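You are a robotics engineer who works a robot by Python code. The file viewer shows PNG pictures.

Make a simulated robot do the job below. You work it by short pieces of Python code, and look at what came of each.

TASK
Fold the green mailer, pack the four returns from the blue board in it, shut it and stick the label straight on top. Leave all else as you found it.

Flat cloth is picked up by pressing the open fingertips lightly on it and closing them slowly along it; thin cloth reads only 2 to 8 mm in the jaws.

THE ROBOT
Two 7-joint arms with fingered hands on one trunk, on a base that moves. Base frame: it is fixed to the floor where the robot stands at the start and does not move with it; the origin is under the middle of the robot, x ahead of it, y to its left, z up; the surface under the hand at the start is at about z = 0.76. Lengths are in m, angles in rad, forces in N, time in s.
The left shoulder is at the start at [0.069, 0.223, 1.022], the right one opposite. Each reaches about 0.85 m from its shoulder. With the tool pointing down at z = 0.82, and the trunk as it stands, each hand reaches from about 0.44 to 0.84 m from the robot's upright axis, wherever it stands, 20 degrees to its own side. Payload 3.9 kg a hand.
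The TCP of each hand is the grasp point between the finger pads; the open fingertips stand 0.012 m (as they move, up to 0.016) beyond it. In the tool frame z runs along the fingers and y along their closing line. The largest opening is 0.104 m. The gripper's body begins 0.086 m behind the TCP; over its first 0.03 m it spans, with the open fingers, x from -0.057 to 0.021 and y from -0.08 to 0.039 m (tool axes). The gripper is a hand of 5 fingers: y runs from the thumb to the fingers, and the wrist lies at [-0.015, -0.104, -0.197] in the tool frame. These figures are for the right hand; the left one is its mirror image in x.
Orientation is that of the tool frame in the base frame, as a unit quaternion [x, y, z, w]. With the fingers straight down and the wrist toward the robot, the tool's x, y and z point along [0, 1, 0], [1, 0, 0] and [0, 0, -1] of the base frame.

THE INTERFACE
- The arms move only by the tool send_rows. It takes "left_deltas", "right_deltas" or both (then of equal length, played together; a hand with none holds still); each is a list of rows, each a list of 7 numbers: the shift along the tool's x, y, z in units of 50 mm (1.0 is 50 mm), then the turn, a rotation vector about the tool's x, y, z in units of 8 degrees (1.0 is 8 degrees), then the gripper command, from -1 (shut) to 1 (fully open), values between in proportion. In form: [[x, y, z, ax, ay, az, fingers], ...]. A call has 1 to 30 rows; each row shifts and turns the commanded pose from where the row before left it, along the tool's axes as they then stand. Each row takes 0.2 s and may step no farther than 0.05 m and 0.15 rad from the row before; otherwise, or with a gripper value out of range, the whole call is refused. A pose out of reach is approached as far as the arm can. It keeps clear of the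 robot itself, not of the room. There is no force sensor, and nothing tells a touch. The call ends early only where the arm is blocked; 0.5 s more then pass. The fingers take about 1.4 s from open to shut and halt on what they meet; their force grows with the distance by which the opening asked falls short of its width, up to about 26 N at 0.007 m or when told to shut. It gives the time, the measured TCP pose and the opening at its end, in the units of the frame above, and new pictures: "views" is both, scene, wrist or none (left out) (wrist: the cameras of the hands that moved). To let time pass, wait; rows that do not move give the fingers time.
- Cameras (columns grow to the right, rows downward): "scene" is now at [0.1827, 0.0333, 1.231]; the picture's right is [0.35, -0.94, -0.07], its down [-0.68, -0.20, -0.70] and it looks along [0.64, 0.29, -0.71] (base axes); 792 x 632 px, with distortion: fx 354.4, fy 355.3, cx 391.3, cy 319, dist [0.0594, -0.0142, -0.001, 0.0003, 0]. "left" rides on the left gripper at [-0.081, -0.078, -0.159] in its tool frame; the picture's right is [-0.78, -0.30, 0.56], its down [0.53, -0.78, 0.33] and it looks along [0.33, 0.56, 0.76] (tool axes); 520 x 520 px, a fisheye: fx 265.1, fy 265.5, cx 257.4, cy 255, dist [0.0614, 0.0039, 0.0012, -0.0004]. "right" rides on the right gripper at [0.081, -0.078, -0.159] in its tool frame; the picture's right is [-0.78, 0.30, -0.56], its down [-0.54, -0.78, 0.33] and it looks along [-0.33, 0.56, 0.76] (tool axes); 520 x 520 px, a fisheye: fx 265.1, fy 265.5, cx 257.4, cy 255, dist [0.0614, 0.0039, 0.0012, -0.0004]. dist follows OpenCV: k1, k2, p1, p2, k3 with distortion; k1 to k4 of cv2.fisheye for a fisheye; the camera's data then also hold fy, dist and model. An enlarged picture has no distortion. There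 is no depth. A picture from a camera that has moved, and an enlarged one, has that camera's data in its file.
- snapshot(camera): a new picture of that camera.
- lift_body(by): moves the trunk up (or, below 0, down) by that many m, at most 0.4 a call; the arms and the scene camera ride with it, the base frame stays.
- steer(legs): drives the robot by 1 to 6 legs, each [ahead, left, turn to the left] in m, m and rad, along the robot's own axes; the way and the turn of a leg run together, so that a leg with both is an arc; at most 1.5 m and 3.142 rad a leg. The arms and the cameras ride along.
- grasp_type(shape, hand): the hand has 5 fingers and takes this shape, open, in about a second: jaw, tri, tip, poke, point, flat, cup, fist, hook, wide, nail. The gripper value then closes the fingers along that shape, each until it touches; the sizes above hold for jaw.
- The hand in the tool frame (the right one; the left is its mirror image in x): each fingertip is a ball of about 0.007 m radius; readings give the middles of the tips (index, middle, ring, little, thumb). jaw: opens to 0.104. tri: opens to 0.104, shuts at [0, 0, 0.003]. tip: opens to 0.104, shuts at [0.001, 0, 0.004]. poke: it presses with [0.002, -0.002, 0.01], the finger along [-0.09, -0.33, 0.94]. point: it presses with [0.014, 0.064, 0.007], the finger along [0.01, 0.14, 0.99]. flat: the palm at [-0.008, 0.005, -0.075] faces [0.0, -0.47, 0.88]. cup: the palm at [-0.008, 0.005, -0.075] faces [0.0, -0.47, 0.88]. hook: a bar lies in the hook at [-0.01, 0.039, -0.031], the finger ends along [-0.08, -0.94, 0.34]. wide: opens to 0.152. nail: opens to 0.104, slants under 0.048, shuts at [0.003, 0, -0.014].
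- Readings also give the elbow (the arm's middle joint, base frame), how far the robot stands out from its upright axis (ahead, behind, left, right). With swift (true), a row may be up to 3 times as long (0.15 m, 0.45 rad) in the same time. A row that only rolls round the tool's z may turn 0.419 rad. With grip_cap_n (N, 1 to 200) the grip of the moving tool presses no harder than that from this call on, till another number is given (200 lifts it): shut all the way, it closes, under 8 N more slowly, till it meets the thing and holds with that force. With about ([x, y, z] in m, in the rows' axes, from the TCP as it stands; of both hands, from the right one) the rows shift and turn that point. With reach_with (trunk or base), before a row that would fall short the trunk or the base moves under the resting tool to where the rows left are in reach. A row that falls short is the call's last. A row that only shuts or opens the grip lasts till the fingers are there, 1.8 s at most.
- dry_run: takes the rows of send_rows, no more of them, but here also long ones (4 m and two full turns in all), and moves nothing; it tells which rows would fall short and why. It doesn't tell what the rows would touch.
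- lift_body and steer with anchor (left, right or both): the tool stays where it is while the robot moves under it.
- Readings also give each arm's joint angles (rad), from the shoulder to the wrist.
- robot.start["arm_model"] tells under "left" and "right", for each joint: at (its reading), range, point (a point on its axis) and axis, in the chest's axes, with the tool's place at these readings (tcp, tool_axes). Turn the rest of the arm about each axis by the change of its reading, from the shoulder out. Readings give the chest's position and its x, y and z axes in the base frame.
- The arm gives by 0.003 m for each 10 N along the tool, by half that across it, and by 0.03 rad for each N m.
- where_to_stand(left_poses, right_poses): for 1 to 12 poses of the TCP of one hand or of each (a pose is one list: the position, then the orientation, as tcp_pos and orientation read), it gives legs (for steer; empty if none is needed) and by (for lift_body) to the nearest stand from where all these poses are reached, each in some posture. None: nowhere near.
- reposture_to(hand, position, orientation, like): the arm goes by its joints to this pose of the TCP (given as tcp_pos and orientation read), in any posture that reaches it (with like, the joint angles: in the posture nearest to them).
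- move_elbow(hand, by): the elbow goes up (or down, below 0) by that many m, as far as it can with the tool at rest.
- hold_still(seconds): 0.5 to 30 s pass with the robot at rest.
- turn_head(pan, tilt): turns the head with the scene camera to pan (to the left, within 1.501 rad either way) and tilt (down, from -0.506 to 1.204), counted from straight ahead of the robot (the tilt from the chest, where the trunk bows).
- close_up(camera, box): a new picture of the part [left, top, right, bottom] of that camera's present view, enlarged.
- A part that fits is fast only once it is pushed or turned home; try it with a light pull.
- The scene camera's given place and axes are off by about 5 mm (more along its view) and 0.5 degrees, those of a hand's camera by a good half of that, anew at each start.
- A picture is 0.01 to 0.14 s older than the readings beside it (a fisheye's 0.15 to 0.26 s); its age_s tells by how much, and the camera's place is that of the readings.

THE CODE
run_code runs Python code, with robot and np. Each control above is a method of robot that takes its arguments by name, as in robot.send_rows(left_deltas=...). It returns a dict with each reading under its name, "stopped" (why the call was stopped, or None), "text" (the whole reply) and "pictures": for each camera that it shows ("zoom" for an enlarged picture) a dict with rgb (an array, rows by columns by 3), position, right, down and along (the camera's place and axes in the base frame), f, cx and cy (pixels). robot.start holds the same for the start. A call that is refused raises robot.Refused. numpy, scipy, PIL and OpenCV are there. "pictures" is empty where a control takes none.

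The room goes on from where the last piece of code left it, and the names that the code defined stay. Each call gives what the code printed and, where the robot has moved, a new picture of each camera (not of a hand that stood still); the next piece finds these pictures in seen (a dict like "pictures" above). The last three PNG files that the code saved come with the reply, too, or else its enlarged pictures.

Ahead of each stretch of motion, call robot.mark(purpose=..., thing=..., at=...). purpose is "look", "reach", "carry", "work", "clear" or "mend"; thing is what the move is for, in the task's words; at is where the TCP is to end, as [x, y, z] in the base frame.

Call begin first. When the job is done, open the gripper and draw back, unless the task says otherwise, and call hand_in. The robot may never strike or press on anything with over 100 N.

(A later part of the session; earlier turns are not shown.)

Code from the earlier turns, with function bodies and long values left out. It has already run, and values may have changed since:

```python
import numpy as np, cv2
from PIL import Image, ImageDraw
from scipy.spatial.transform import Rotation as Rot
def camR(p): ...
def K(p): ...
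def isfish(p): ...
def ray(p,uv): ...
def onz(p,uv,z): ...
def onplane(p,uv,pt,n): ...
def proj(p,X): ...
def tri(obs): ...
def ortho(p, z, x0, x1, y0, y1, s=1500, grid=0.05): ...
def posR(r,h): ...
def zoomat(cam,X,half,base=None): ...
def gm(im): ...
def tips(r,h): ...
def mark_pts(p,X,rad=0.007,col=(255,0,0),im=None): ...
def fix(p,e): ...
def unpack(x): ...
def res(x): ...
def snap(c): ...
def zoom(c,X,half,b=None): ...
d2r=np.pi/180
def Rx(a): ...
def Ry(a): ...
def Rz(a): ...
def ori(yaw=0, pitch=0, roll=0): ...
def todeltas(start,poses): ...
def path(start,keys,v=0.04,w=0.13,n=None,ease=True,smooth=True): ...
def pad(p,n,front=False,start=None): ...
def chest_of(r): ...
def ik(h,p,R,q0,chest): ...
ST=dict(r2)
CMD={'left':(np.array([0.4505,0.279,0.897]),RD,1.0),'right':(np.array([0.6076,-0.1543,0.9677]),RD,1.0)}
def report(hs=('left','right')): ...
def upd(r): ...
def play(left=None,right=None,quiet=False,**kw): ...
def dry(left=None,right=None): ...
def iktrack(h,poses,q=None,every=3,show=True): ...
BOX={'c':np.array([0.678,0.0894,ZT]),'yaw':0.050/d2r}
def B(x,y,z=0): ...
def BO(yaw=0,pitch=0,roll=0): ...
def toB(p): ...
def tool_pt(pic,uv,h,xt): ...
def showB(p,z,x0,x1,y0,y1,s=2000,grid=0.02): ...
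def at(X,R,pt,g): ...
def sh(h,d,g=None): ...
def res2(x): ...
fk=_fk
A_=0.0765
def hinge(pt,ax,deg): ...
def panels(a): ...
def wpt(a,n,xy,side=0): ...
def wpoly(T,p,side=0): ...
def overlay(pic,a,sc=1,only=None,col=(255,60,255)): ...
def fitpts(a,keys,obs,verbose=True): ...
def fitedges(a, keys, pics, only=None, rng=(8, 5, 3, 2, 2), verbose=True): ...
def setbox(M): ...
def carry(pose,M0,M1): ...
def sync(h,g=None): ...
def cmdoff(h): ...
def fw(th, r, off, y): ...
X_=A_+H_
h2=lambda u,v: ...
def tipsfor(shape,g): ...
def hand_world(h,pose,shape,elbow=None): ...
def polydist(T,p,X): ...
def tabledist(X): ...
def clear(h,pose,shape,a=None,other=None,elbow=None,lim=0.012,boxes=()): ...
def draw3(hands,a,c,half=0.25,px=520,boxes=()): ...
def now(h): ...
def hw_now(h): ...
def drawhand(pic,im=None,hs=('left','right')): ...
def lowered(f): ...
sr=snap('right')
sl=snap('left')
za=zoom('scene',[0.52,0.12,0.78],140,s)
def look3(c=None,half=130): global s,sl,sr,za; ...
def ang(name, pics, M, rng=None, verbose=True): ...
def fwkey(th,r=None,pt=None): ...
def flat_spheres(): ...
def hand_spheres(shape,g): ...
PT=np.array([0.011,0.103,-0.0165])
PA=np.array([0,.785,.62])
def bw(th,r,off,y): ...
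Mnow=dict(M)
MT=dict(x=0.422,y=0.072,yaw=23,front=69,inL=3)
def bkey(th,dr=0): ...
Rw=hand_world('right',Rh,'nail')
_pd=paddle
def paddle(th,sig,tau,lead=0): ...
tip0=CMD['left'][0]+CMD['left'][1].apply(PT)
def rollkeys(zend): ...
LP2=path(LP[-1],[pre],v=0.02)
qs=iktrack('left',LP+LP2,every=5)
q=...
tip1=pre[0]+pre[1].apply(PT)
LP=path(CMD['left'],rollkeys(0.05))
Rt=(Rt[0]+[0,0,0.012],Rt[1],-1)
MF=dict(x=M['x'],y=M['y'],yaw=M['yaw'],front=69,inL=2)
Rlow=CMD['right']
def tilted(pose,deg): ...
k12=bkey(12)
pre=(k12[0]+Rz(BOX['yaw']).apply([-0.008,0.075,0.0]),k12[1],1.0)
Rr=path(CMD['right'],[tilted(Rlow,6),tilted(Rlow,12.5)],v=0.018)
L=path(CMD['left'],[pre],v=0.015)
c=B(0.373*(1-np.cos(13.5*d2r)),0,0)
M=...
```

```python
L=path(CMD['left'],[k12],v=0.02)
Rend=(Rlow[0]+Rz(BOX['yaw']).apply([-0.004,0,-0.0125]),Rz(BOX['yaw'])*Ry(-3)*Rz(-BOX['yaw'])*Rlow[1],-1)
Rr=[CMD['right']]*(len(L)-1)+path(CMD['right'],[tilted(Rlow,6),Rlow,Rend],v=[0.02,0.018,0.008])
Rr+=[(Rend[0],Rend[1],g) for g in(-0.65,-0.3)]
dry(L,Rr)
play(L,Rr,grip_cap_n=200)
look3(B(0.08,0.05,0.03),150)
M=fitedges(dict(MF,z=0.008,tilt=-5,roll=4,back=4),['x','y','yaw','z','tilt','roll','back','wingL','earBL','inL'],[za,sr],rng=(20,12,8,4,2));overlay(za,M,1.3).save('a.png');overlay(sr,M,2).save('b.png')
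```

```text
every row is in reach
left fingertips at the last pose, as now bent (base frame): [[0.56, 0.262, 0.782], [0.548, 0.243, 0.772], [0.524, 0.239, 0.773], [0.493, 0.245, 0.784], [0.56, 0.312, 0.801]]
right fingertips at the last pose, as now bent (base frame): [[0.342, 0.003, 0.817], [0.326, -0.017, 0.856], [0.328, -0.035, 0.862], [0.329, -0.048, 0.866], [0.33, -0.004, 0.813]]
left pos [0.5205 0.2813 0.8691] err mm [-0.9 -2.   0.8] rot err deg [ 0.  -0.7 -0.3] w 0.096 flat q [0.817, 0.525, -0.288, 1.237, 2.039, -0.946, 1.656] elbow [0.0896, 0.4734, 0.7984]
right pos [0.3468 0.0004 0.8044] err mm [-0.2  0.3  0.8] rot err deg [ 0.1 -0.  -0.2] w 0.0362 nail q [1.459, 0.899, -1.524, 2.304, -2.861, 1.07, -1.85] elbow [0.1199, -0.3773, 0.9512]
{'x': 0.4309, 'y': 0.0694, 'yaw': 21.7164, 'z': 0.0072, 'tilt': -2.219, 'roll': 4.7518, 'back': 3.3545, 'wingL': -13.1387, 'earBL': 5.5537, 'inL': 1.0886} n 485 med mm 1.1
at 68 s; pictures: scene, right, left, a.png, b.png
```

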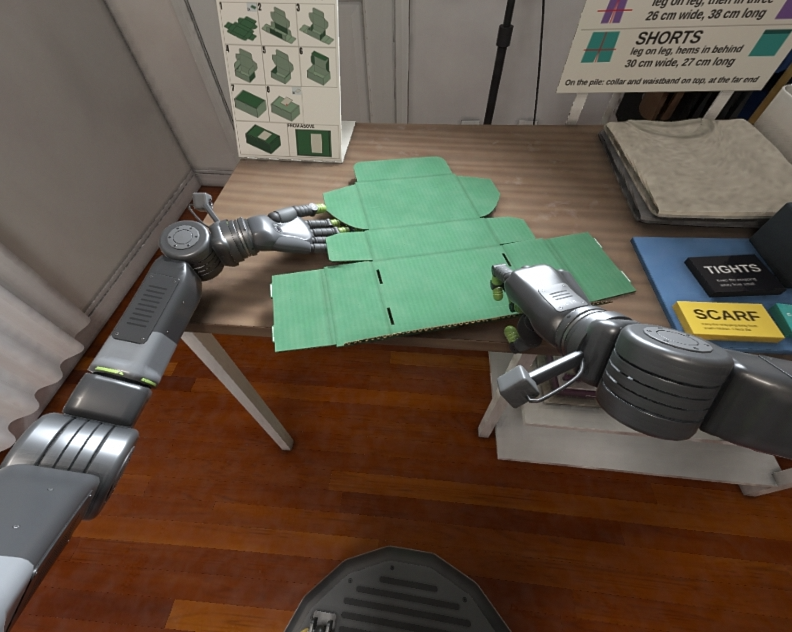

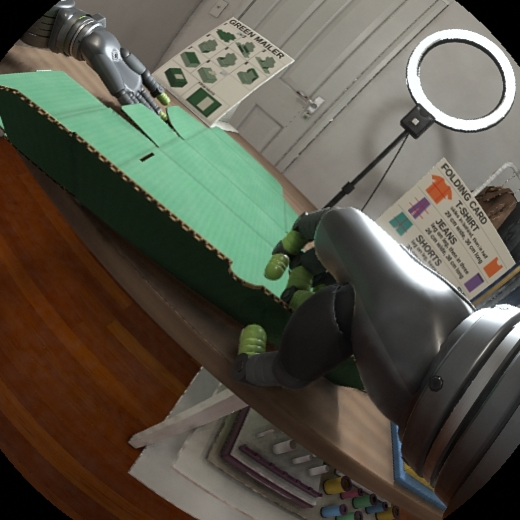

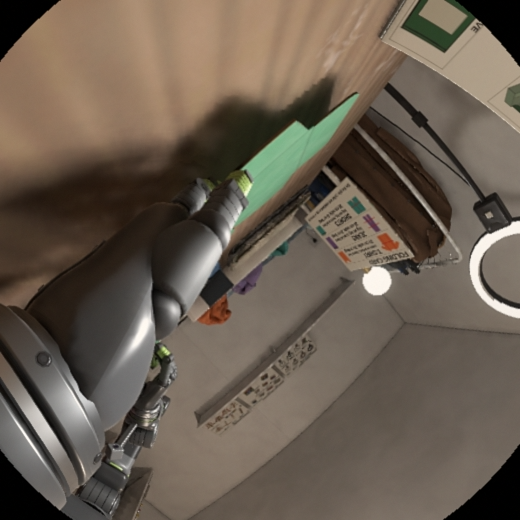

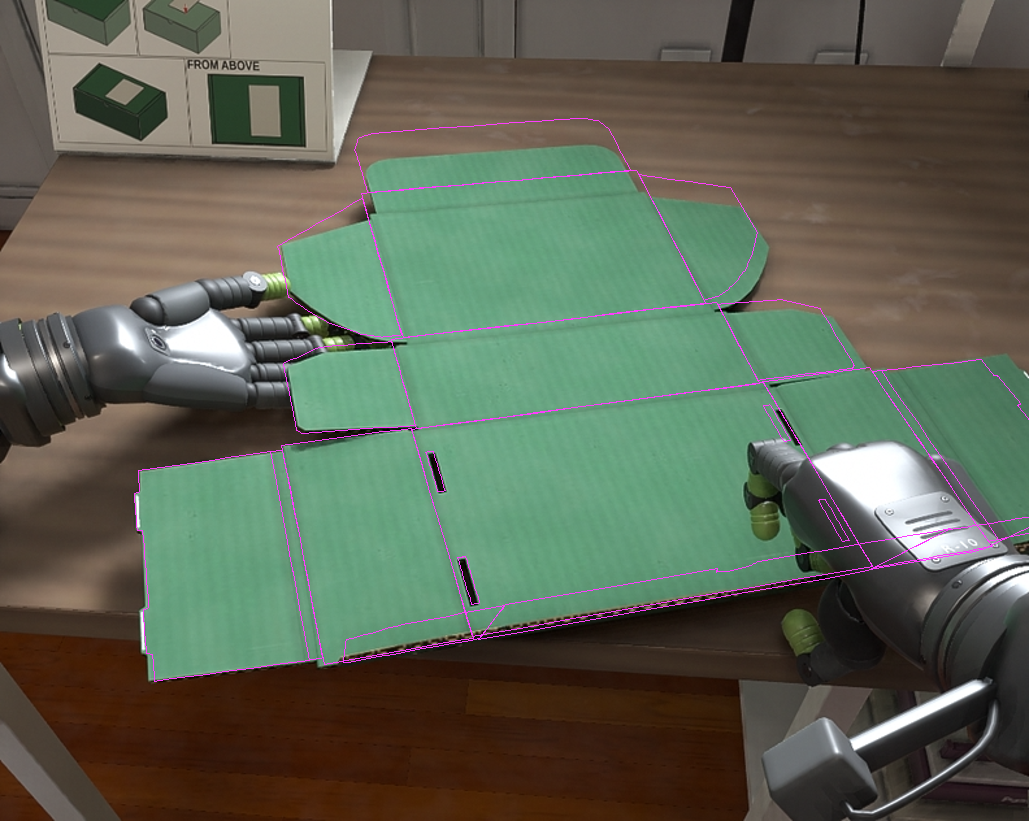

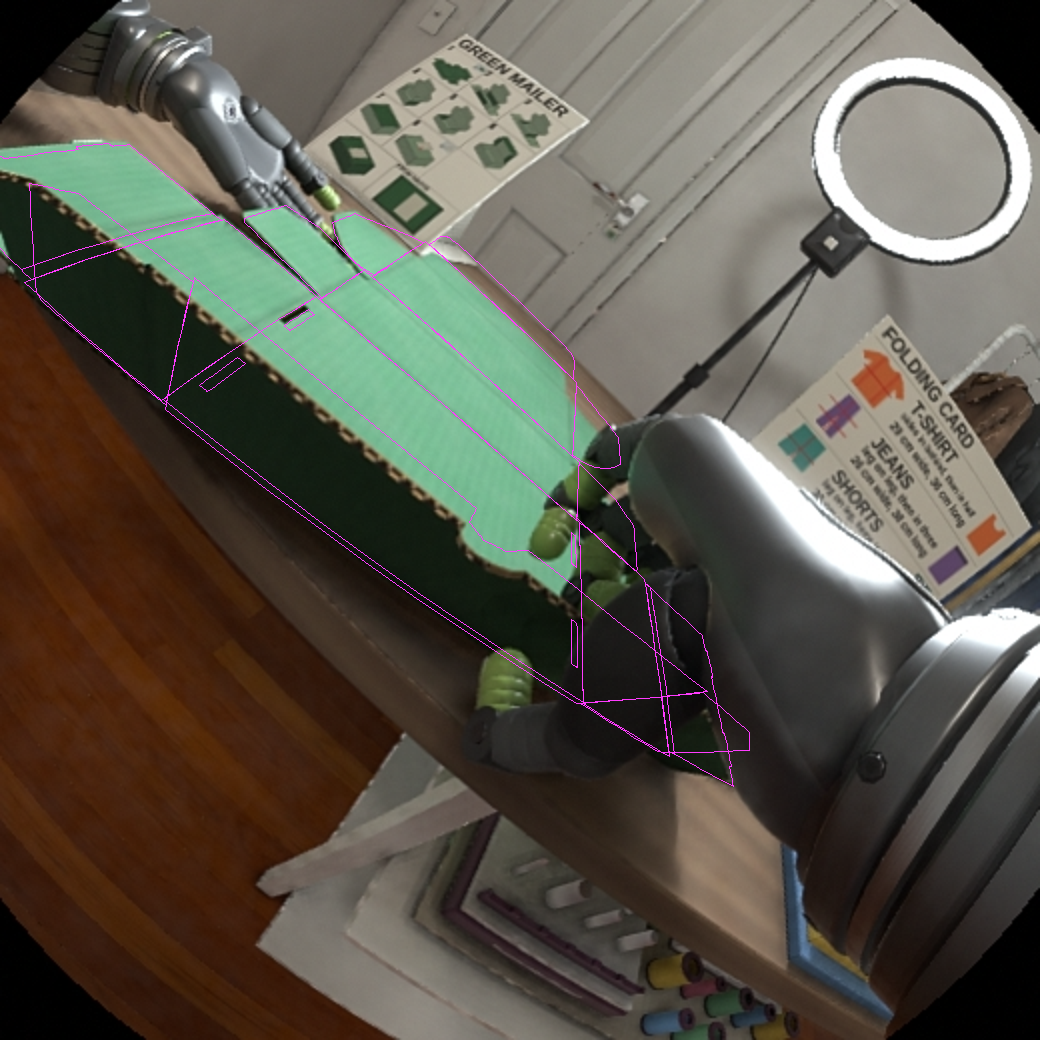

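```python
MF=dict(x=0.430,y=0.069,yaw=21.7,front=68,inL=2);setbox(MF)
Rh=(B(-0.016,0.03,0.0075),BO(0,0),0.55)
keys=[(B(-0.103,-0.028,0.088),BO(0,14),-0.3),(B(-0.055,0.01,0.108),BO(0,5),0.3),(B(-0.022,0.028,0.07),BO(0,0),0.55),(B(-0.016,0.03,0.03),BO(0,0),0.55),Rh]
Rr=path(CMD['right'],keys,v=[0.022,0.03,0.03,0.02,0.008])
for p in Rr: print(toB(p[0]).round(3),round(p[2],2),clear('right',p,'nail',dict(M,front=66)))
dry(None,Rr)
```

```text
[-0.104 -0.033  0.057] -0.3 front:m2 8,m3 8
[-0.104 -0.03   0.079] -0.3 
[-0.099 -0.024  0.094] -0.18 
[-0.074 -0.004  0.105] 0.09 
[-0.05   0.013  0.107] 0.33 
[-0.029  0.025  0.084] 0.47 
[-0.02   0.029  0.061] 0.55 
[-0.017  0.03   0.04 ] 0.55 
[-0.016  0.03   0.026] 0.55 floor:i3 2,t3 5 | front:t3 8
[-0.016  0.03   0.016] 0.55 table:t3 5,i3 6 | floor:i3 -7,t3 -5 | front:t3 4
[-0.016  0.03   0.009] 0.55 table:t3 -2,i3 -1 | floor:t3 -7,i3 -7 | front:t3 3,t2 9
[-0.016  0.03   0.007] 0.55 table:t3 -3,i3 -3 | floor:t3 -8,i3 -8 | front:t3 3,t2 8
every row is in reach
right fingertips at the last pose, as now bent (base frame): [[0.427, 0.102, 0.782], [0.404, 0.081, 0.816], [0.407, 0.065, 0.823], [0.41, 0.054, 0.83], [0.379, 0.083, 0.783]]
at 68 s; pictures: scene
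```

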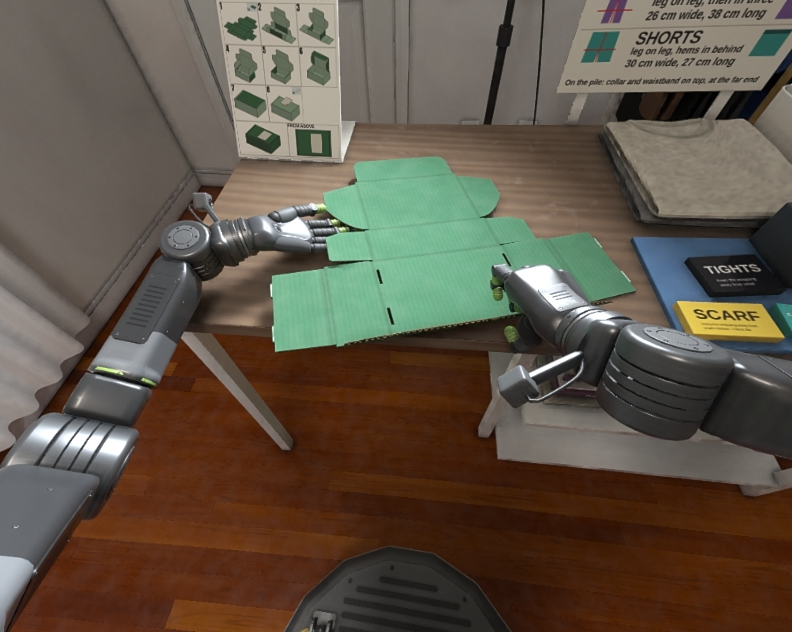

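```python
Rh=(B(-0.014,0.03,0.007),BO(0,-0.8),0.55);keys[-1]=Rh
Rr=path(CMD['right'],keys,v=[0.022,0.03,0.03,0.02,0.008])
robot.mark(purpose='reach',thing='floor of the green mailer',at=list(Rh[0]))
play(None,Rr)
look3(B(0.08,0.05,0.03),150)
M=fitedges(dict(MF,back=12,wingL=5,earBL=20),['x','y','yaw','back','lid','wingL','earBL','inL'],[za,sr],rng=(20,12,8,4,2));overlay(za,M,1.3).save('a.png');overlay(sr,M,2).save('b.png')
print(ST['right_fingertips'],toB(tips(ST,'right')[[0,4]]))
```

```text
right pos [0.4064 0.0927 0.7738] err mm [0.5 1.  6.8] rot err deg [ 0.6 -0.8  0.3] w 0.08 nail q [1.63, 0.417, -1.539, 1.721, -2.251, 1.187, -2.112] elbow [0.2142, -0.2486, 0.9734]
{'x': 0.425, 'y': 0.0678, 'yaw': 20.0131, 'back': 11.7098, 'lid': -1.0352, 'wingL': 4.3336, 'earBL': 23.7622, 'inL': 1.9088} n 619 med mm 0.74
[[0.0005, 0.0459, 0.0041], [-0.0095, -0.0043, -0.0475], [-0.0245, -0.0069, -0.0555], [-0.0362, -0.0081, -0.0613], [-0.0001, -0.0482, 0.0033]] [[ 0.0327  0.0315  0.0098]
 [-0.0614  0.0304  0.0104]]
at 71 s; pictures: scene, right, a.png, b.png
```

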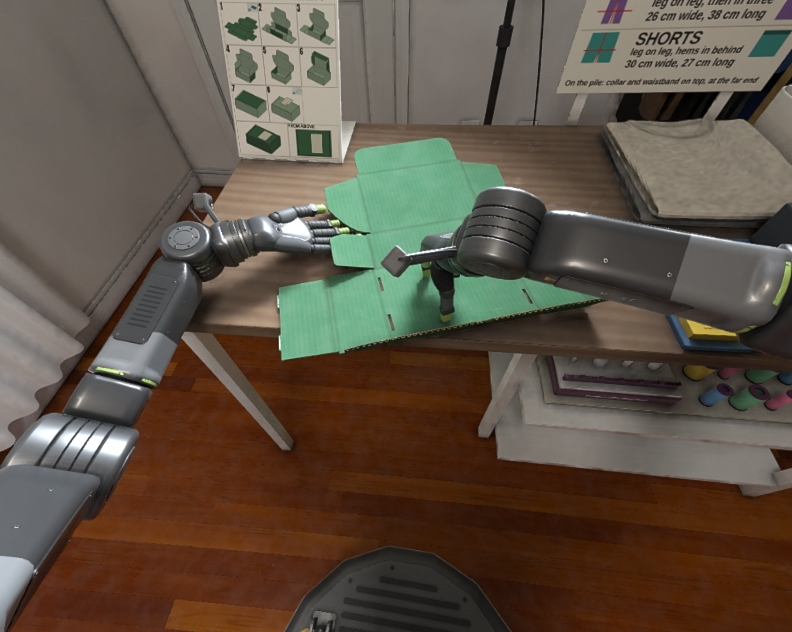

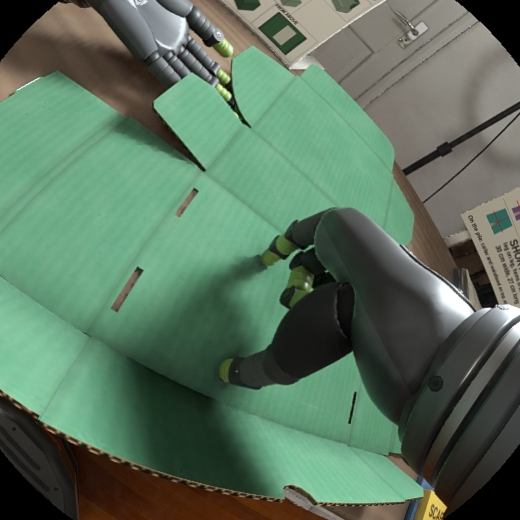

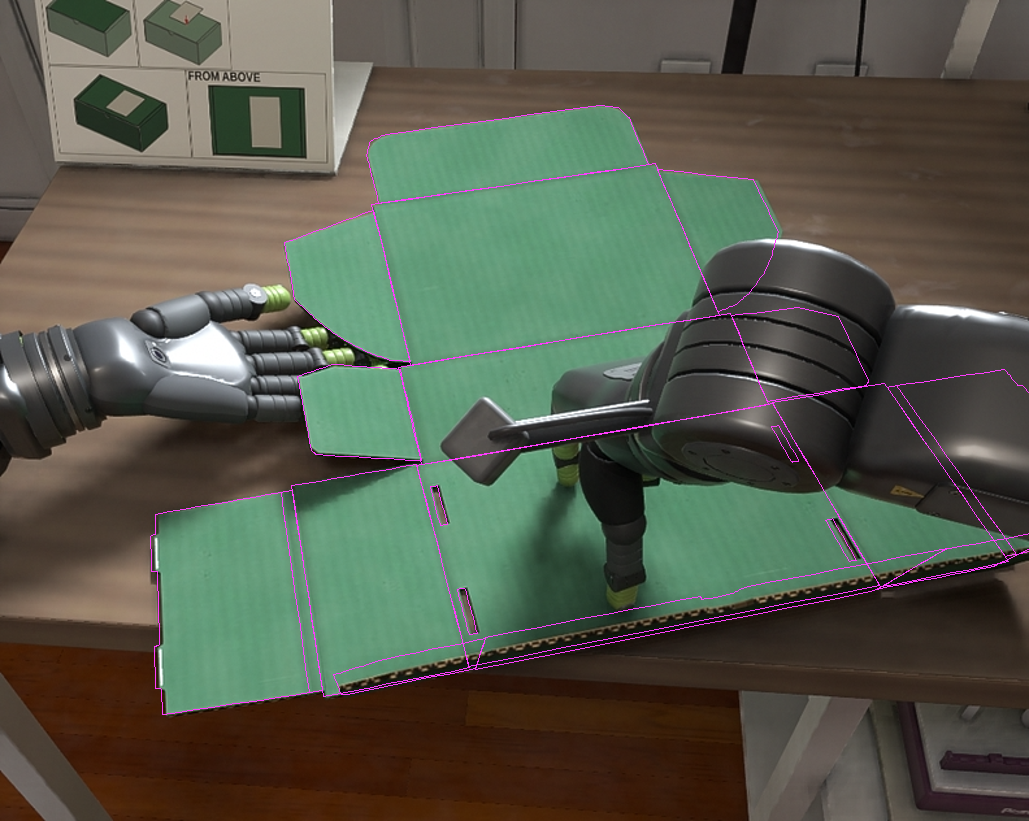

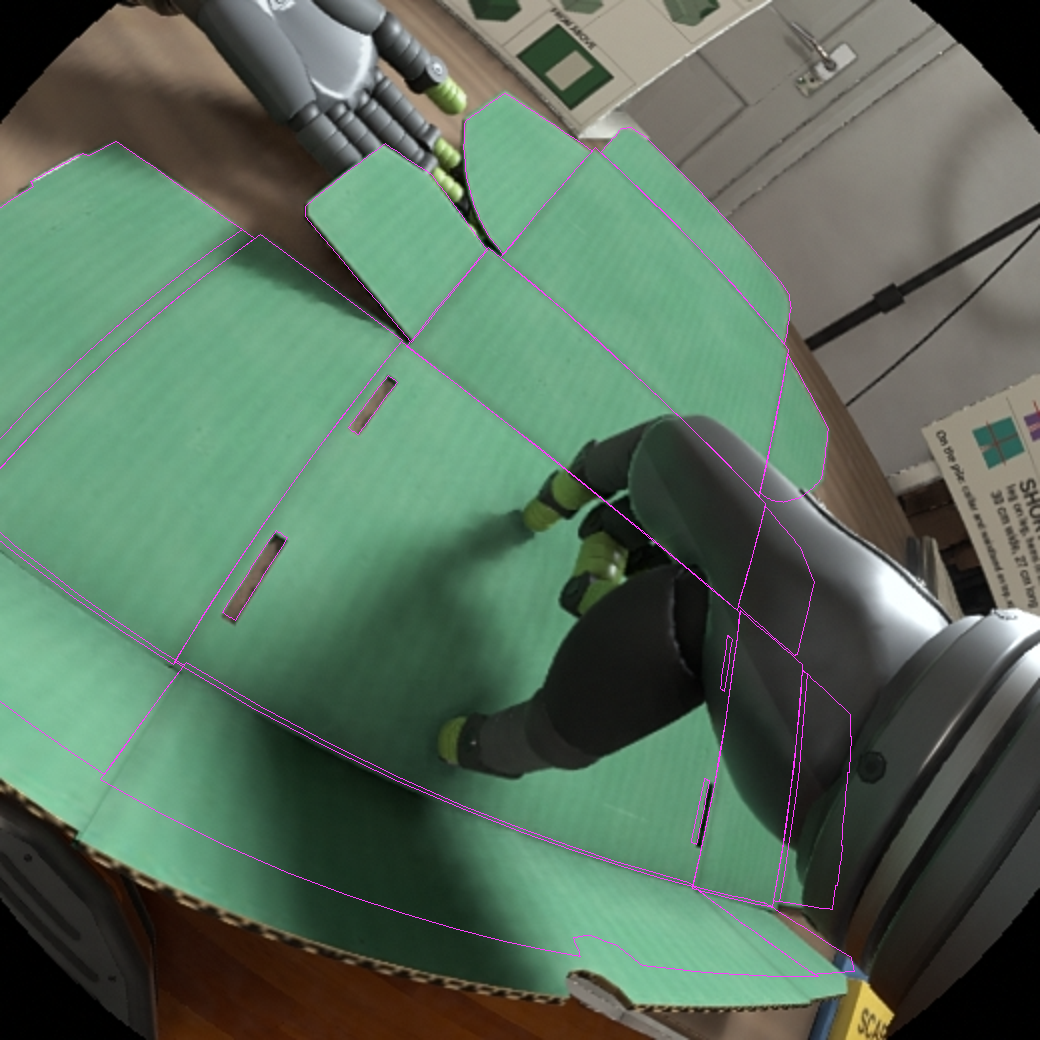

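```python
m=fitpts(M,['front'],[(sr,'front',(-X_,.115),h2(80,832)),(sr,'front',(-X_,.011),h2(566,992))]);M['front']=m['front'];setbox(M)
print(toB(tips(ST,'left')))
L=path(CMD['left'],[bkey(t) for t in(20,30,40,48,56)],v=0.012)
dry(L)
robot.mark(purpose='work',thing='back wall of the green mailer',at=list(bkey(110)[0]))
play(L);report(['right'])
look3(B(0.05,0.08,0.07),150)
M=fitedges(dict(M,back=52,wingL=8,earBL=12,lid=4),['x','y','yaw','back','lid','wingL','earBL','tilt'],[za,sr],only=['slot','lid','flap','wing','earB','inL','outL'],rng=(20,12,8,4,2));overlay(za,M,1.3).save('a.png');overlay(sr,M,2).save('b.png')
Image.fromarray(zoom('left',tips(ST,'left')[4],70,sl)['rgb']).save('c.png')
```

```text
{'front': 60.3974} res mm [-0.2 -1.4 -2.6 -1. ]
[[0.1958 0.1387 0.0176]
 [0.1761 0.1232 0.0097]
 [0.1526 0.1279 0.0121]
 [0.1246 0.1447 0.0159]
 [0.2121 0.184  0.0395]]
every row is in reach
left fingertips at the last pose, as now bent (base frame): [[0.528, 0.233, 0.846], [0.513, 0.221, 0.829], [0.495, 0.23, 0.815], [0.475, 0.253, 0.803], [0.538, 0.277, 0.874]]
left pos [0.4588 0.2815 0.9009] err mm [-0.8  0.4  0.8] rot err deg [ 0.4 -1.3  1. ] w 0.0 flat q [1.271, 0.368, -0.307, 0.429, 2.101, -1.831, 0.731] elbow [0.1909, 0.4225, 0.8882]
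right pos [0.4065 0.0928 0.7745] err mm [0.6 1.1 7.5] rot err deg [ 0.5 -1.1 -0.1] w 0.077 nail q [1.632, 0.417, -1.539, 1.724, -2.26, 1.189, -2.105] elbow [0.2142, -0.2486, 0.9734]
{'x': 0.4257, 'y': 0.0641, 'yaw': 18.6736, 'back': 52.2667, 'lid': -1.5425, 'wingL': 6.7904, 'earBL': 17.3114, 'tilt': -0.611} n 316 med mm 0.77
at 74 s; pictures: scene, right, left, a.png, b.png, c.png
```

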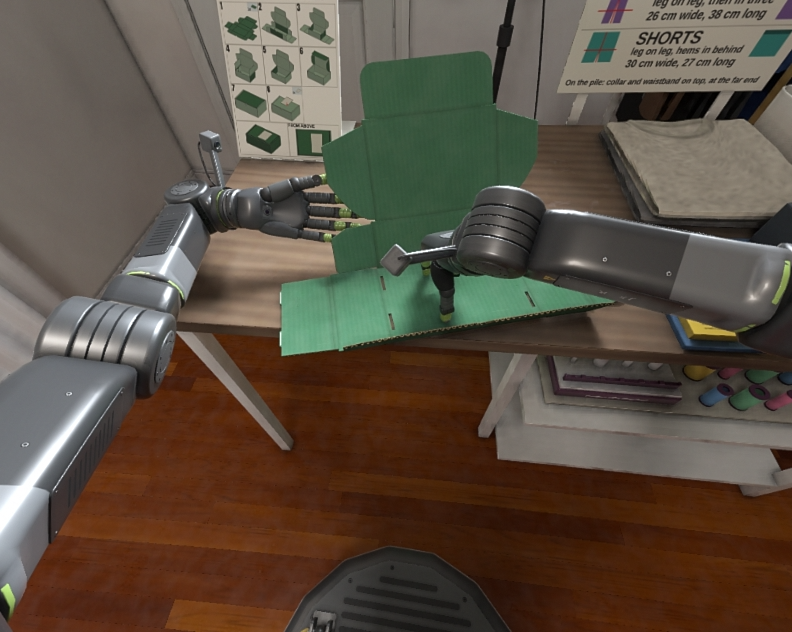

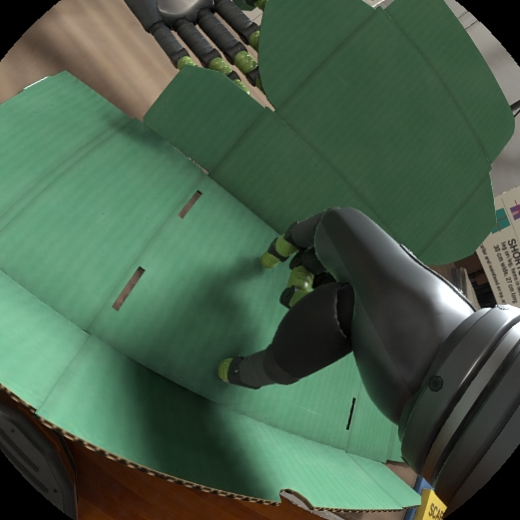

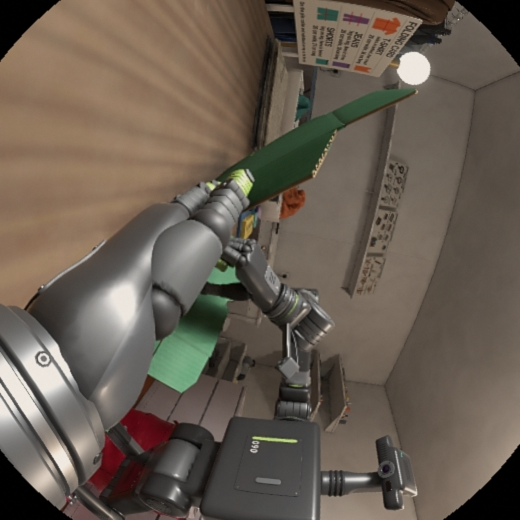

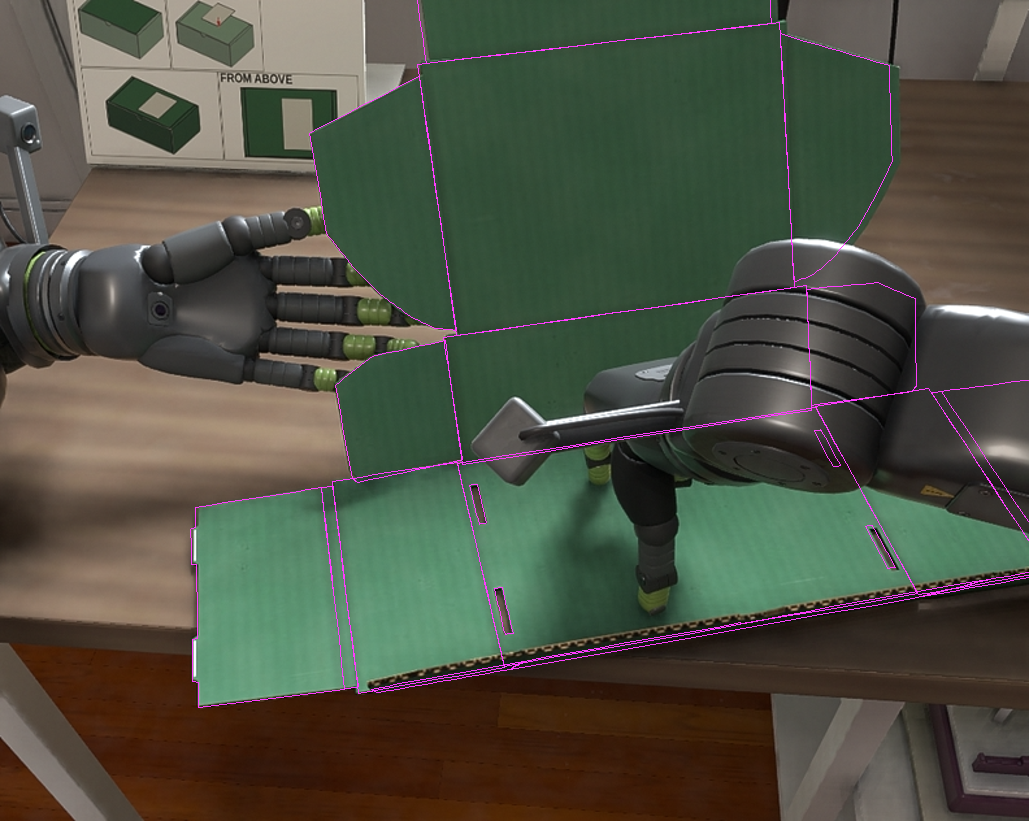

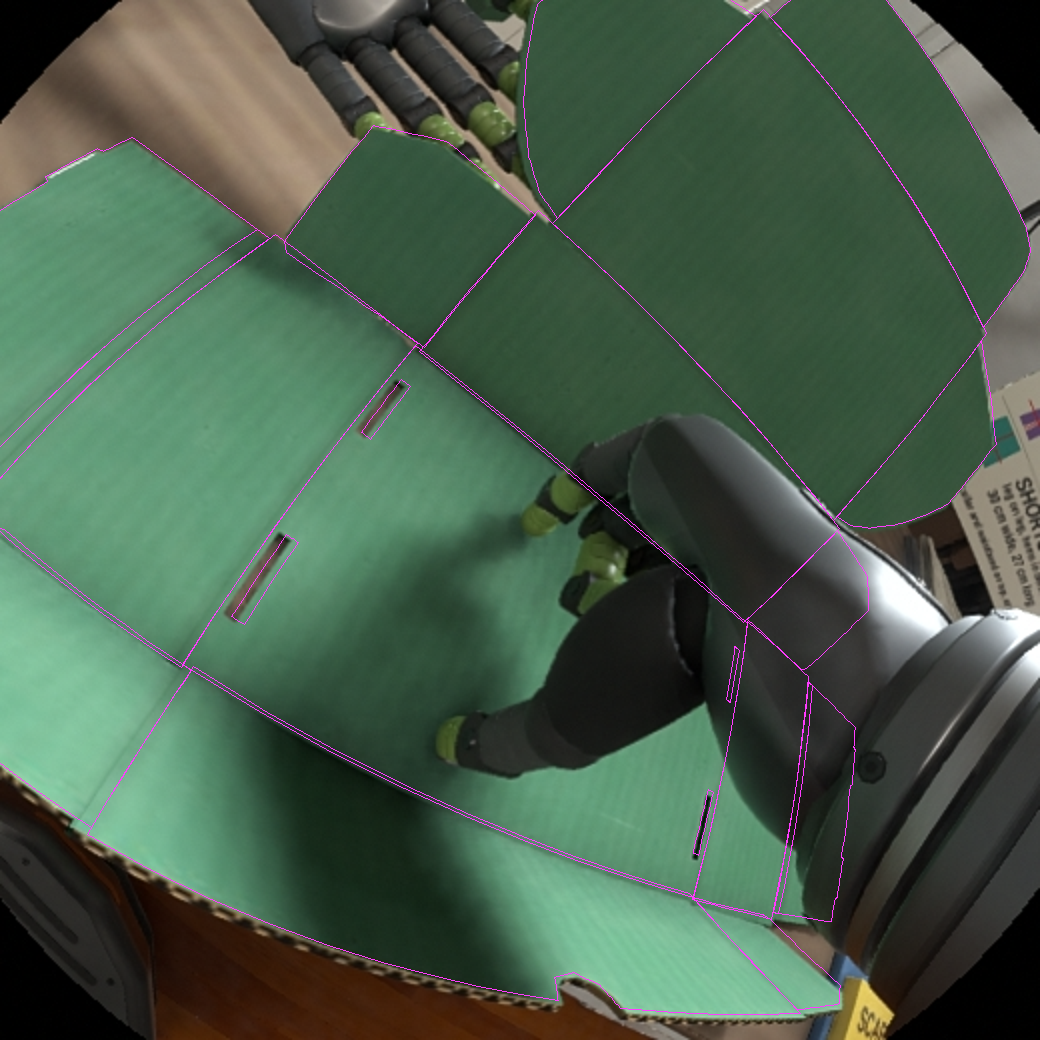

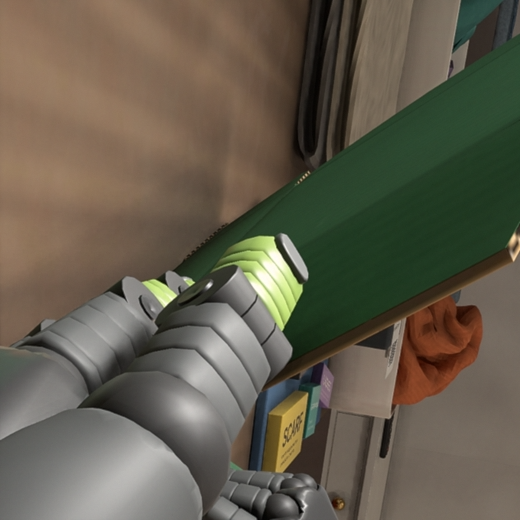

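```python
setbox(M);M['tilt']=0
print(toB(tips(ST,'left')),toB(tips(ST,'right')[[0,4]]))
for th in(100,105,110,115,120): print(th,clear('right',now('right'),'nail',dict(M,back=th,wingL=0,earBL=0),None,ST['right_elbow'],lim=0.02))
BK=np.array([[56,.088,.113,-9,11,-12],[75,.080,.104,-13,14,-8],[90,.074,.101,-15,16,-5],[130,.067,.100,-22,14,-4],[175,.064,.100,-27,6,-3]])
dry(path(CMD['left'],[bkey(t) for t in(66,76,86,96,108)],v=0.012))
```

```text
[[0.1517 0.129  0.0897]
 [0.1366 0.1218 0.0694]
 [0.122  0.1364 0.0572]
 [0.1081 0.1642 0.0462]
 [0.1764 0.1681 0.1168]] [[ 0.0324  0.0349  0.0092]
 [-0.057   0.0313  0.0113]]
100 table:t3 3,i3 5 | floor:t3 0,i3 2 | front:t3 13 | back:i1 17,i2 17,i3 20
105 table:t3 3,i3 5 | floor:t3 0,i3 2 | front:t3 13 | back:i1 12,i2 12,i3 17 | lid:i1 15,i2 17,palm 17
110 table:t3 3,i3 5 | floor:t3 0,i3 2 | front:t3 13 | back:i1 6,i2 6 | lid:palm 7,i1 9,i2 11
115 table:t3 3,i3 5 | floor:t3 0,i3 2 | front:t3 13 | back:i1 0,i2 0 | lid:palm -4,i1 2
120 table:t3 3,i3 5 | floor:t3 0,i3 2 | front:t3 13 | back:i1 -5,i2 -5 | lid:palm -14 | flap:wrist 8
every row is in reach
left fingertips at the last pose, as now bent (base frame): [[0.45, 0.181, 0.856], [0.456, 0.178, 0.831], [0.457, 0.195, 0.814], [0.454, 0.225, 0.801], [0.435, 0.213, 0.897]]
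at 74 s; pictures: scene
```

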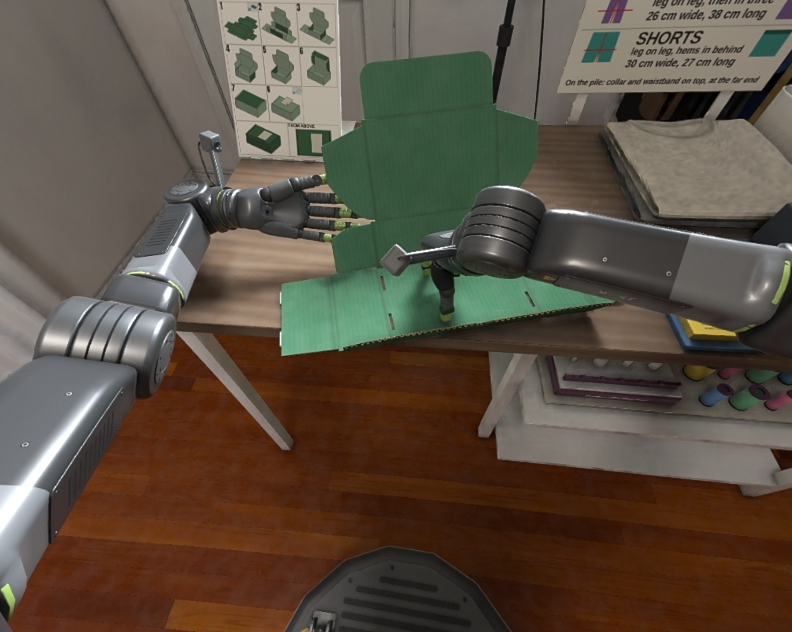

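```python
play(path(CMD['left'],[bkey(t) for t in(66,76,86,96,109)],v=0.012));report(['right'])
look3(B(0.02,0.08,0.1),170)
M=fitedges(dict(M,back=105,wingL=6,earBL=6,lid=2),['x','y','yaw','back','lid','wingL','earBL'],[za,sr],only=['slot','lid','flap','wing','earB','inL','outL'],rng=(20,12,8,4,2));overlay(za,M,1.3).save('a.png');overlay(sr,M,2).save('b.png')
setbox(M);print(toB(tips(ST,'left')),toB(tips(ST,'right')[[0,4]]),ST['left_fingertips'])
```

```text
left pos [0.3682 0.2389 0.8523] err mm [-0.2  0.2 -0.5] rot err deg [-0.1 -1.1  0.3] w 0.0 flat q [1.07, 0.499, -0.393, 1.161, 1.876, -1.716, 0.18] elbow [0.1452, 0.4639, 0.8457]
right pos [0.4086 0.0924 0.7739] err mm [2.7 0.7 6.9] rot err deg [ 0.3 -0.7  0.2] w 0.0781 nail q [1.63, 0.414, -1.541, 1.714, -2.251, 1.185, -2.115] elbow [0.2168, -0.246, 0.9794]
{'x': 0.4207, 'y': 0.0609, 'yaw': 18.1597, 'back': 99.9201, 'lid': -0.0811, 'wingL': 3.2156, 'earBL': 4.1998} n 283 med mm 0.6
[[0.0661 0.1046 0.0974]
 [0.0714 0.1013 0.0727]
 [0.0776 0.116  0.0547]
 [0.0832 0.1471 0.0424]
 [0.0603 0.1414 0.1378]] [[ 0.0454  0.0365  0.0096]
 [-0.0503  0.0308  0.0102]] [[-0.012, 0.0973, -0.0248], [0.0113, 0.1063, -0.0196], [0.0336, 0.0986, -0.0241], [0.0551, 0.0752, -0.036], [-0.0406, 0.0561, -0.0471]]
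at 76 s; pictures: scene, right, left, a.png, b.png
```

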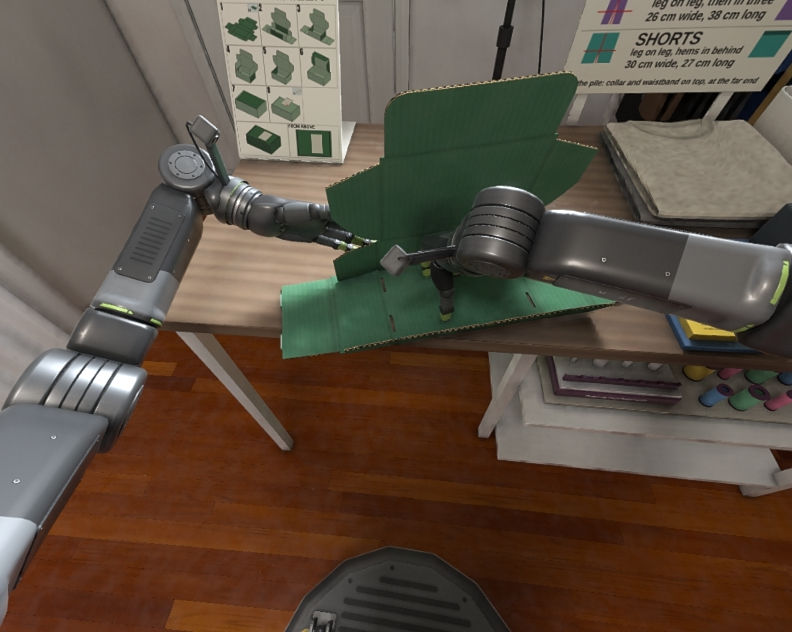

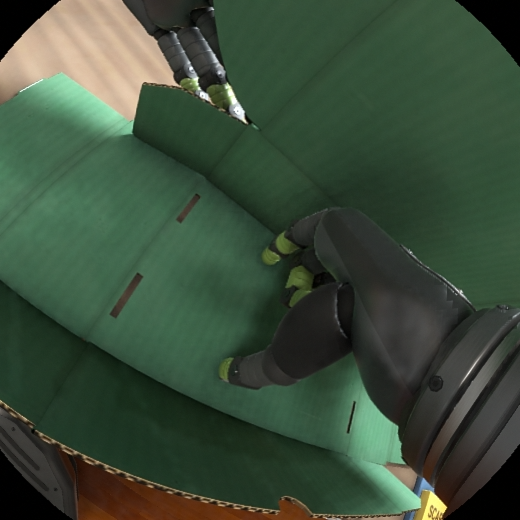

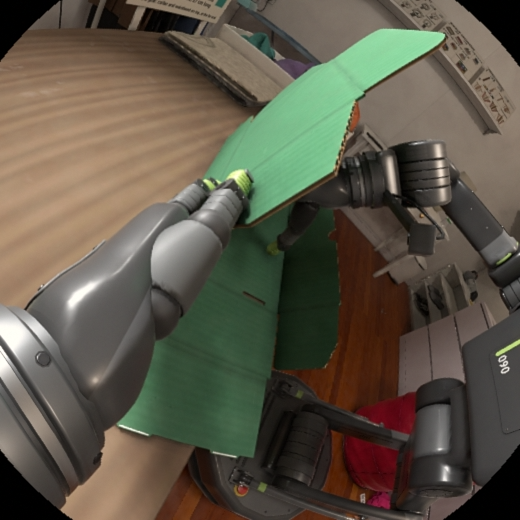

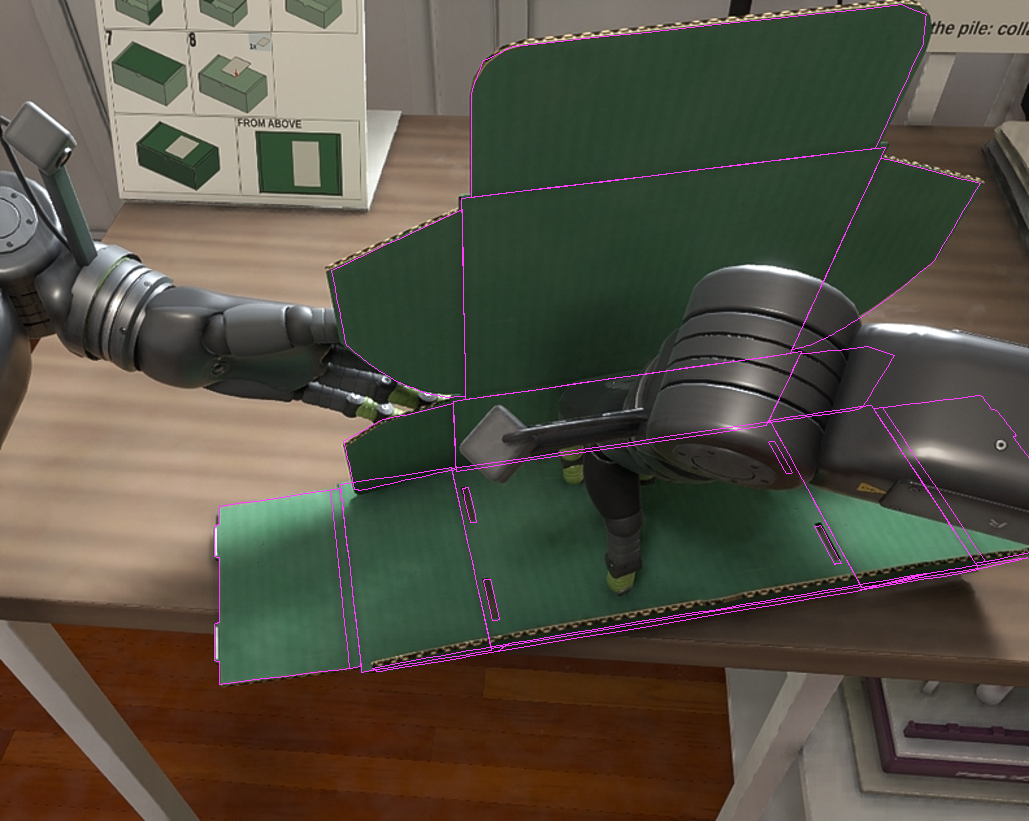

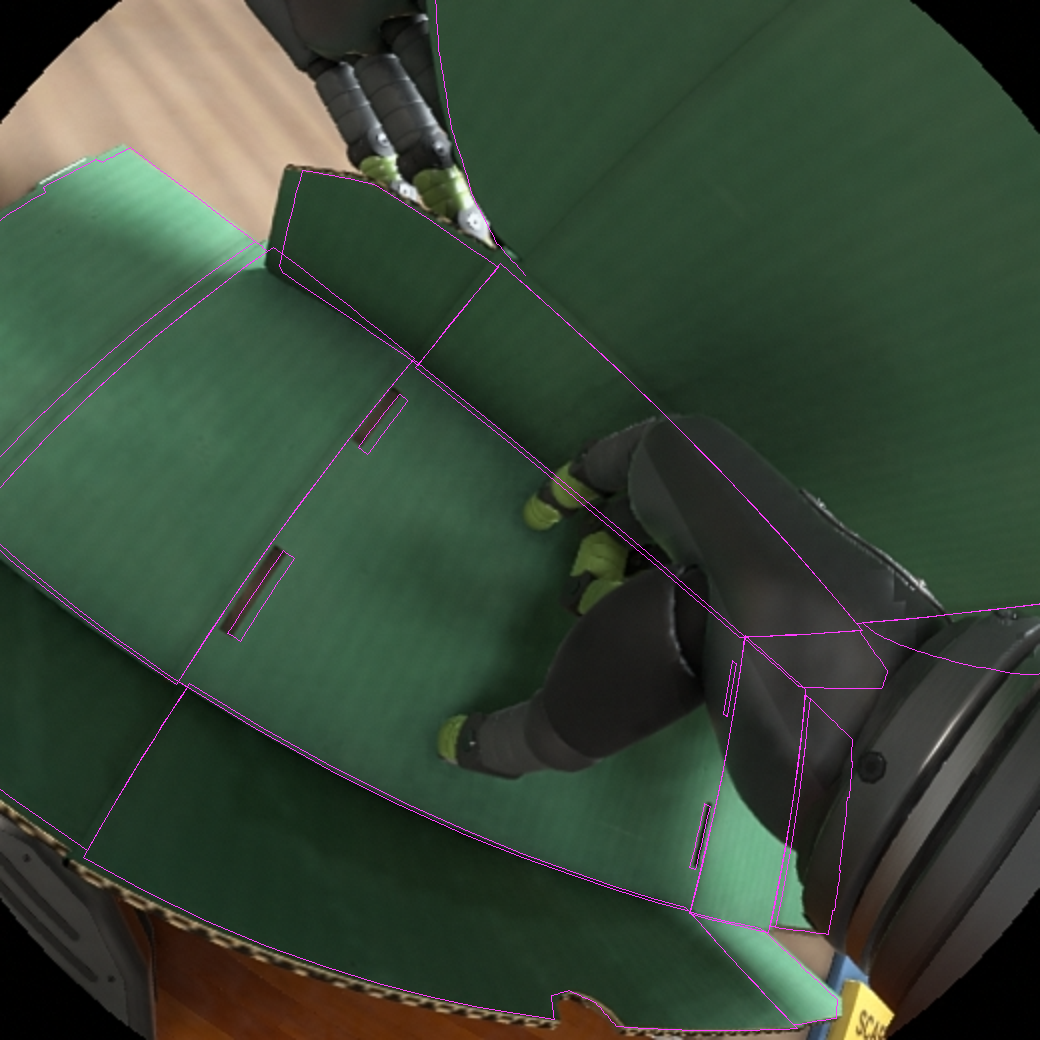

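```python
setbox(M)
BK=np.array([[50,.088,.110,-7,10,-12],[62,.082,.085,-13,12,-11],[75,.076,.075,-17,14,-8],[90,.072,.075,-20,16,-5],[130,.066,.075,-24,14,-4],[175,.062,.075,-28,6,-3]])
BE=np.array([0.003,-0.004,-0.0145])
def skey(th,y=0.07,r=None,yaw=12,off=0.011):
    return at(fw(th,r or np.interp(th,[60,120],[0.056,0.054]),off,y),BO(yaw,np.interp(th,[60,120],[55,52])),BE,-1)
ql=np.array(ST['left_joint angles']);ch=chest_of(ST)
keys=[(CMD['right'][0]+[0,0,0.02],CMD['right'][1],0.4),(B(-0.06,0.04,0.10),BO(3,12),-0.5),(B(-0.13,0.06,0.095),BO(8,35),-1),skey(45,off=0.02)]
RP=path(CMD['right'],keys,v=[0.015,0.03,0.03,0.02]);qr=iktrack('right',RP,every=3)[-1]
for p in RP: print(clear('right',p,'nail',dict(M,back=52)),end=' ; ')
print()
for f,b_ in((60,52),(70,64),(82,78),(95,95),(108,112),(118,126),(122,138),(122,144)):
    pr=skey(f);pl=bkey(b_+4);a=dict(M,front=f,back=b_,wingL=0,earBL=0)
    qr,e,er=ik('right',pr[0],pr[1],qr,ch);ql,e2_,_=ik('left',pl[0],pl[1],ql,ch);er_=fk('right',qr,ch)[2][3];el=fk('left',ql,ch)[2][3]
    print(f,b_,qr.round(2),'%.3f'%e,er_.round(2),clear('right',pr,'nail',a,hand_world('left',pl,'flat',el),er_,lim=0.015))
    print('      L',ql.round(2),'%.3f'%e2_,clear('left',bkey(b_),'flat',a,None,el,lim=0.004))
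out=[(B(-0.135,0.04,0.06),BO(12,52),-1),(B(-0.155,-0.15,0.07),BO(12,40),-1)]
RP2=path(RP[-1],[skey(t) for t in(60,80,100,122)]);RP3=path(RP2[-1],out)
dry(None,RP+RP2+RP3)
draw3([hand_world('left',bkey(140),'flat'),hand_world('right',skey(122),'nail'),hand_world('right',out[-1],'nail')],dict(M,front=122,back=138),B(-0.05,0.05,0.1),0.35).save('a.png')
```

```text
0 [0.406 0.092 0.773] [ 1.63  0.41 -1.54  1.71 -2.24  1.19 -2.12] err 0.000 0.000 elb [ 0.22 -0.25  0.98]
3 [0.376 0.084 0.843] [ 1.7   0.5  -1.47  1.96 -2.31  1.3  -1.99] err 0.000 0.000 elb [ 0.21 -0.27  1.  ]
6 [0.303 0.078 0.858] [ 1.6   0.62 -1.51  2.39 -2.75  1.41 -1.75] err 0.000 0.000 elb [ 0.18 -0.31  0.97]
8 [0.278 0.078 0.852] [ 2.6  -0.16 -2.54  2.48 -2.83  1.38 -0.34] err 0.005 0.143 elb [ 0.14 -0.07  1.25]
9 [0.279 0.08  0.84 ] [ 2.48 -0.2  -2.54  2.48 -2.83  1.59 -0.33] err 0.005 0.189 elb [ 0.16 -0.06  1.21]
10 [0.281 0.083 0.82 ] [ 2.34 -0.23 -2.54  2.43 -2.83  1.74 -0.36] err 0.008 0.251 elb [ 0.19 -0.05  1.18]
11 [0.285 0.088 0.795] [ 2.2  -0.25 -2.54  2.35 -2.83  1.84 -0.4 ] err 0.010 0.331 elb [ 0.2  -0.04  1.14]
12 [0.289 0.091 0.782] [ 2.13 -0.25 -2.54  2.3  -2.83  1.87 -0.42] err 0.011 0.377 elb [ 0.21 -0.04  1.12]
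table:i3 3,t3 3 | floor:i3 -0,t3 0 ;  ;  ;  ;  ;  ;  ;  ;  ;  ; front:i3 10 ; front:i3 -5,i2 -5 ; front:i2 -5,m2 -3,m1 -3 ; 
60 52 [ 2.21 -0.25 -2.54  2.29 -2.83  1.81 -0.41] 0.011 [ 0.2  -0.04  1.14] front:m2 -8,i3 -7,r2 -5
      L [ 1.4   0.28 -0.37  0.13  2.07 -1.89  0.61] 0.002 back:r3 -2 | lid:m3 -0,i3 1 | earBL:l3 -7,l1 -4,r3 -4 | wingL:i3 -0,m3 0,m1 2
70 64 [ 2.23 -0.24 -2.54  2.27 -2.83  1.77 -0.41] 0.010 [ 0.2  -0.04  1.15] front:i3 -7,m2 -5,r2 -3
      L [ 1.44  0.25 -0.44  0.13  2.03 -1.94  0.39] 0.002 back:r3 -3,m3 1 | lid:m3 -0,i3 0 | earBL:l3 -2,r3 1,l1 2
82 78 [ 2.26 -0.23 -2.54  2.25 -2.83  1.71 -0.42] 0.010 [ 0.2  -0.05  1.15] front:i3 -7,i2 -3,m2 -1
      L [ 1.41  0.27 -0.49  0.32  1.97 -1.95  0.23] 0.000 back:r3 -1,m3 0,l3 3 | lid:i3 -0,m3 0 | earBL:l3 2
95 95 [ 2.28 -0.22 -2.54  2.22 -2.83  1.65 -0.43] 0.009 [ 0.2  -0.05  1.16] front:i3 -8,i2 -4
      L [ 1.24  0.38 -0.48  0.81  1.92 -1.83  0.2 ] 0.000 back:m3 -0,r3 0 | lid:i3 -0,m3 2
108 112 [ 2.28 -0.21 -2.54  2.18 -2.83  1.6  -0.45] 0.009 [ 0.2  -0.05  1.16] front:i3 -4,i2 -1
      L [ 1.13  0.45 -0.47  1.13  1.83 -1.73  0.1 ] 0.000 back:m3 0,r3 1 | lid:i3 -0
118 126 [ 2.28 -0.2  -2.54  2.15 -2.83  1.55 -0.47] 0.009 [ 0.2  -0.06  1.16] front:i3 0,t3 2,i2 2
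      L [ 1.05  0.5  -0.47  1.33  1.73 -1.64 -0.  ] 0.000 back:m3 0,r3 1 | lid:i3 -0
122 138 [ 2.28 -0.2  -2.54  2.13 -2.83  1.54 -0.47] 0.009 [ 0.2  -0.06  1.16] front:i3 1,t3 2,i2 4 | lid:i1 -3,i2 -3,m2 2 | OTHER:i1-t3 38
      L [ 0.98  0.54 -0.47  1.47  1.65 -1.56 -0.13] 0.000 back:m3 -0,r3 1 | lid:i3 -0
122 144 [ 2.28 -0.2  -2.54  2.13 -2.83  1.54 -0.47] 0.009 [ 0.2  -0.06  1.16] front:i3 1,t3 2,i2 4 | lid:palm -14,i1 -10,m1 -10 | flap:palm -3 | OTHER:i2-t3 36
      L [ 0.95  0.56 -0.48  1.53  1.6  -1.52 -0.19] 0.000 back:m3 0,r3 2 | lid:i3 0
right hand would fall short: row 8, 9, 10, 11, 12, 13 (row 8: joint 5 at its end (1 is at the shoulder); short by 0.009 m and 0.052 rad; another posture of the arm reaches the last pose; with reach_with the robot looks for a place from which the rows are in reach)
right fingertips at the last pose, as now bent (base frame): [[0.354, -0.111, 0.858], [0.296, -0.155, 0.864], [0.297, -0.173, 0.869], [0.298, -0.186, 0.872], [0.29, -0.148, 0.797]]
at 76 s; pictures: scene, a.png
```

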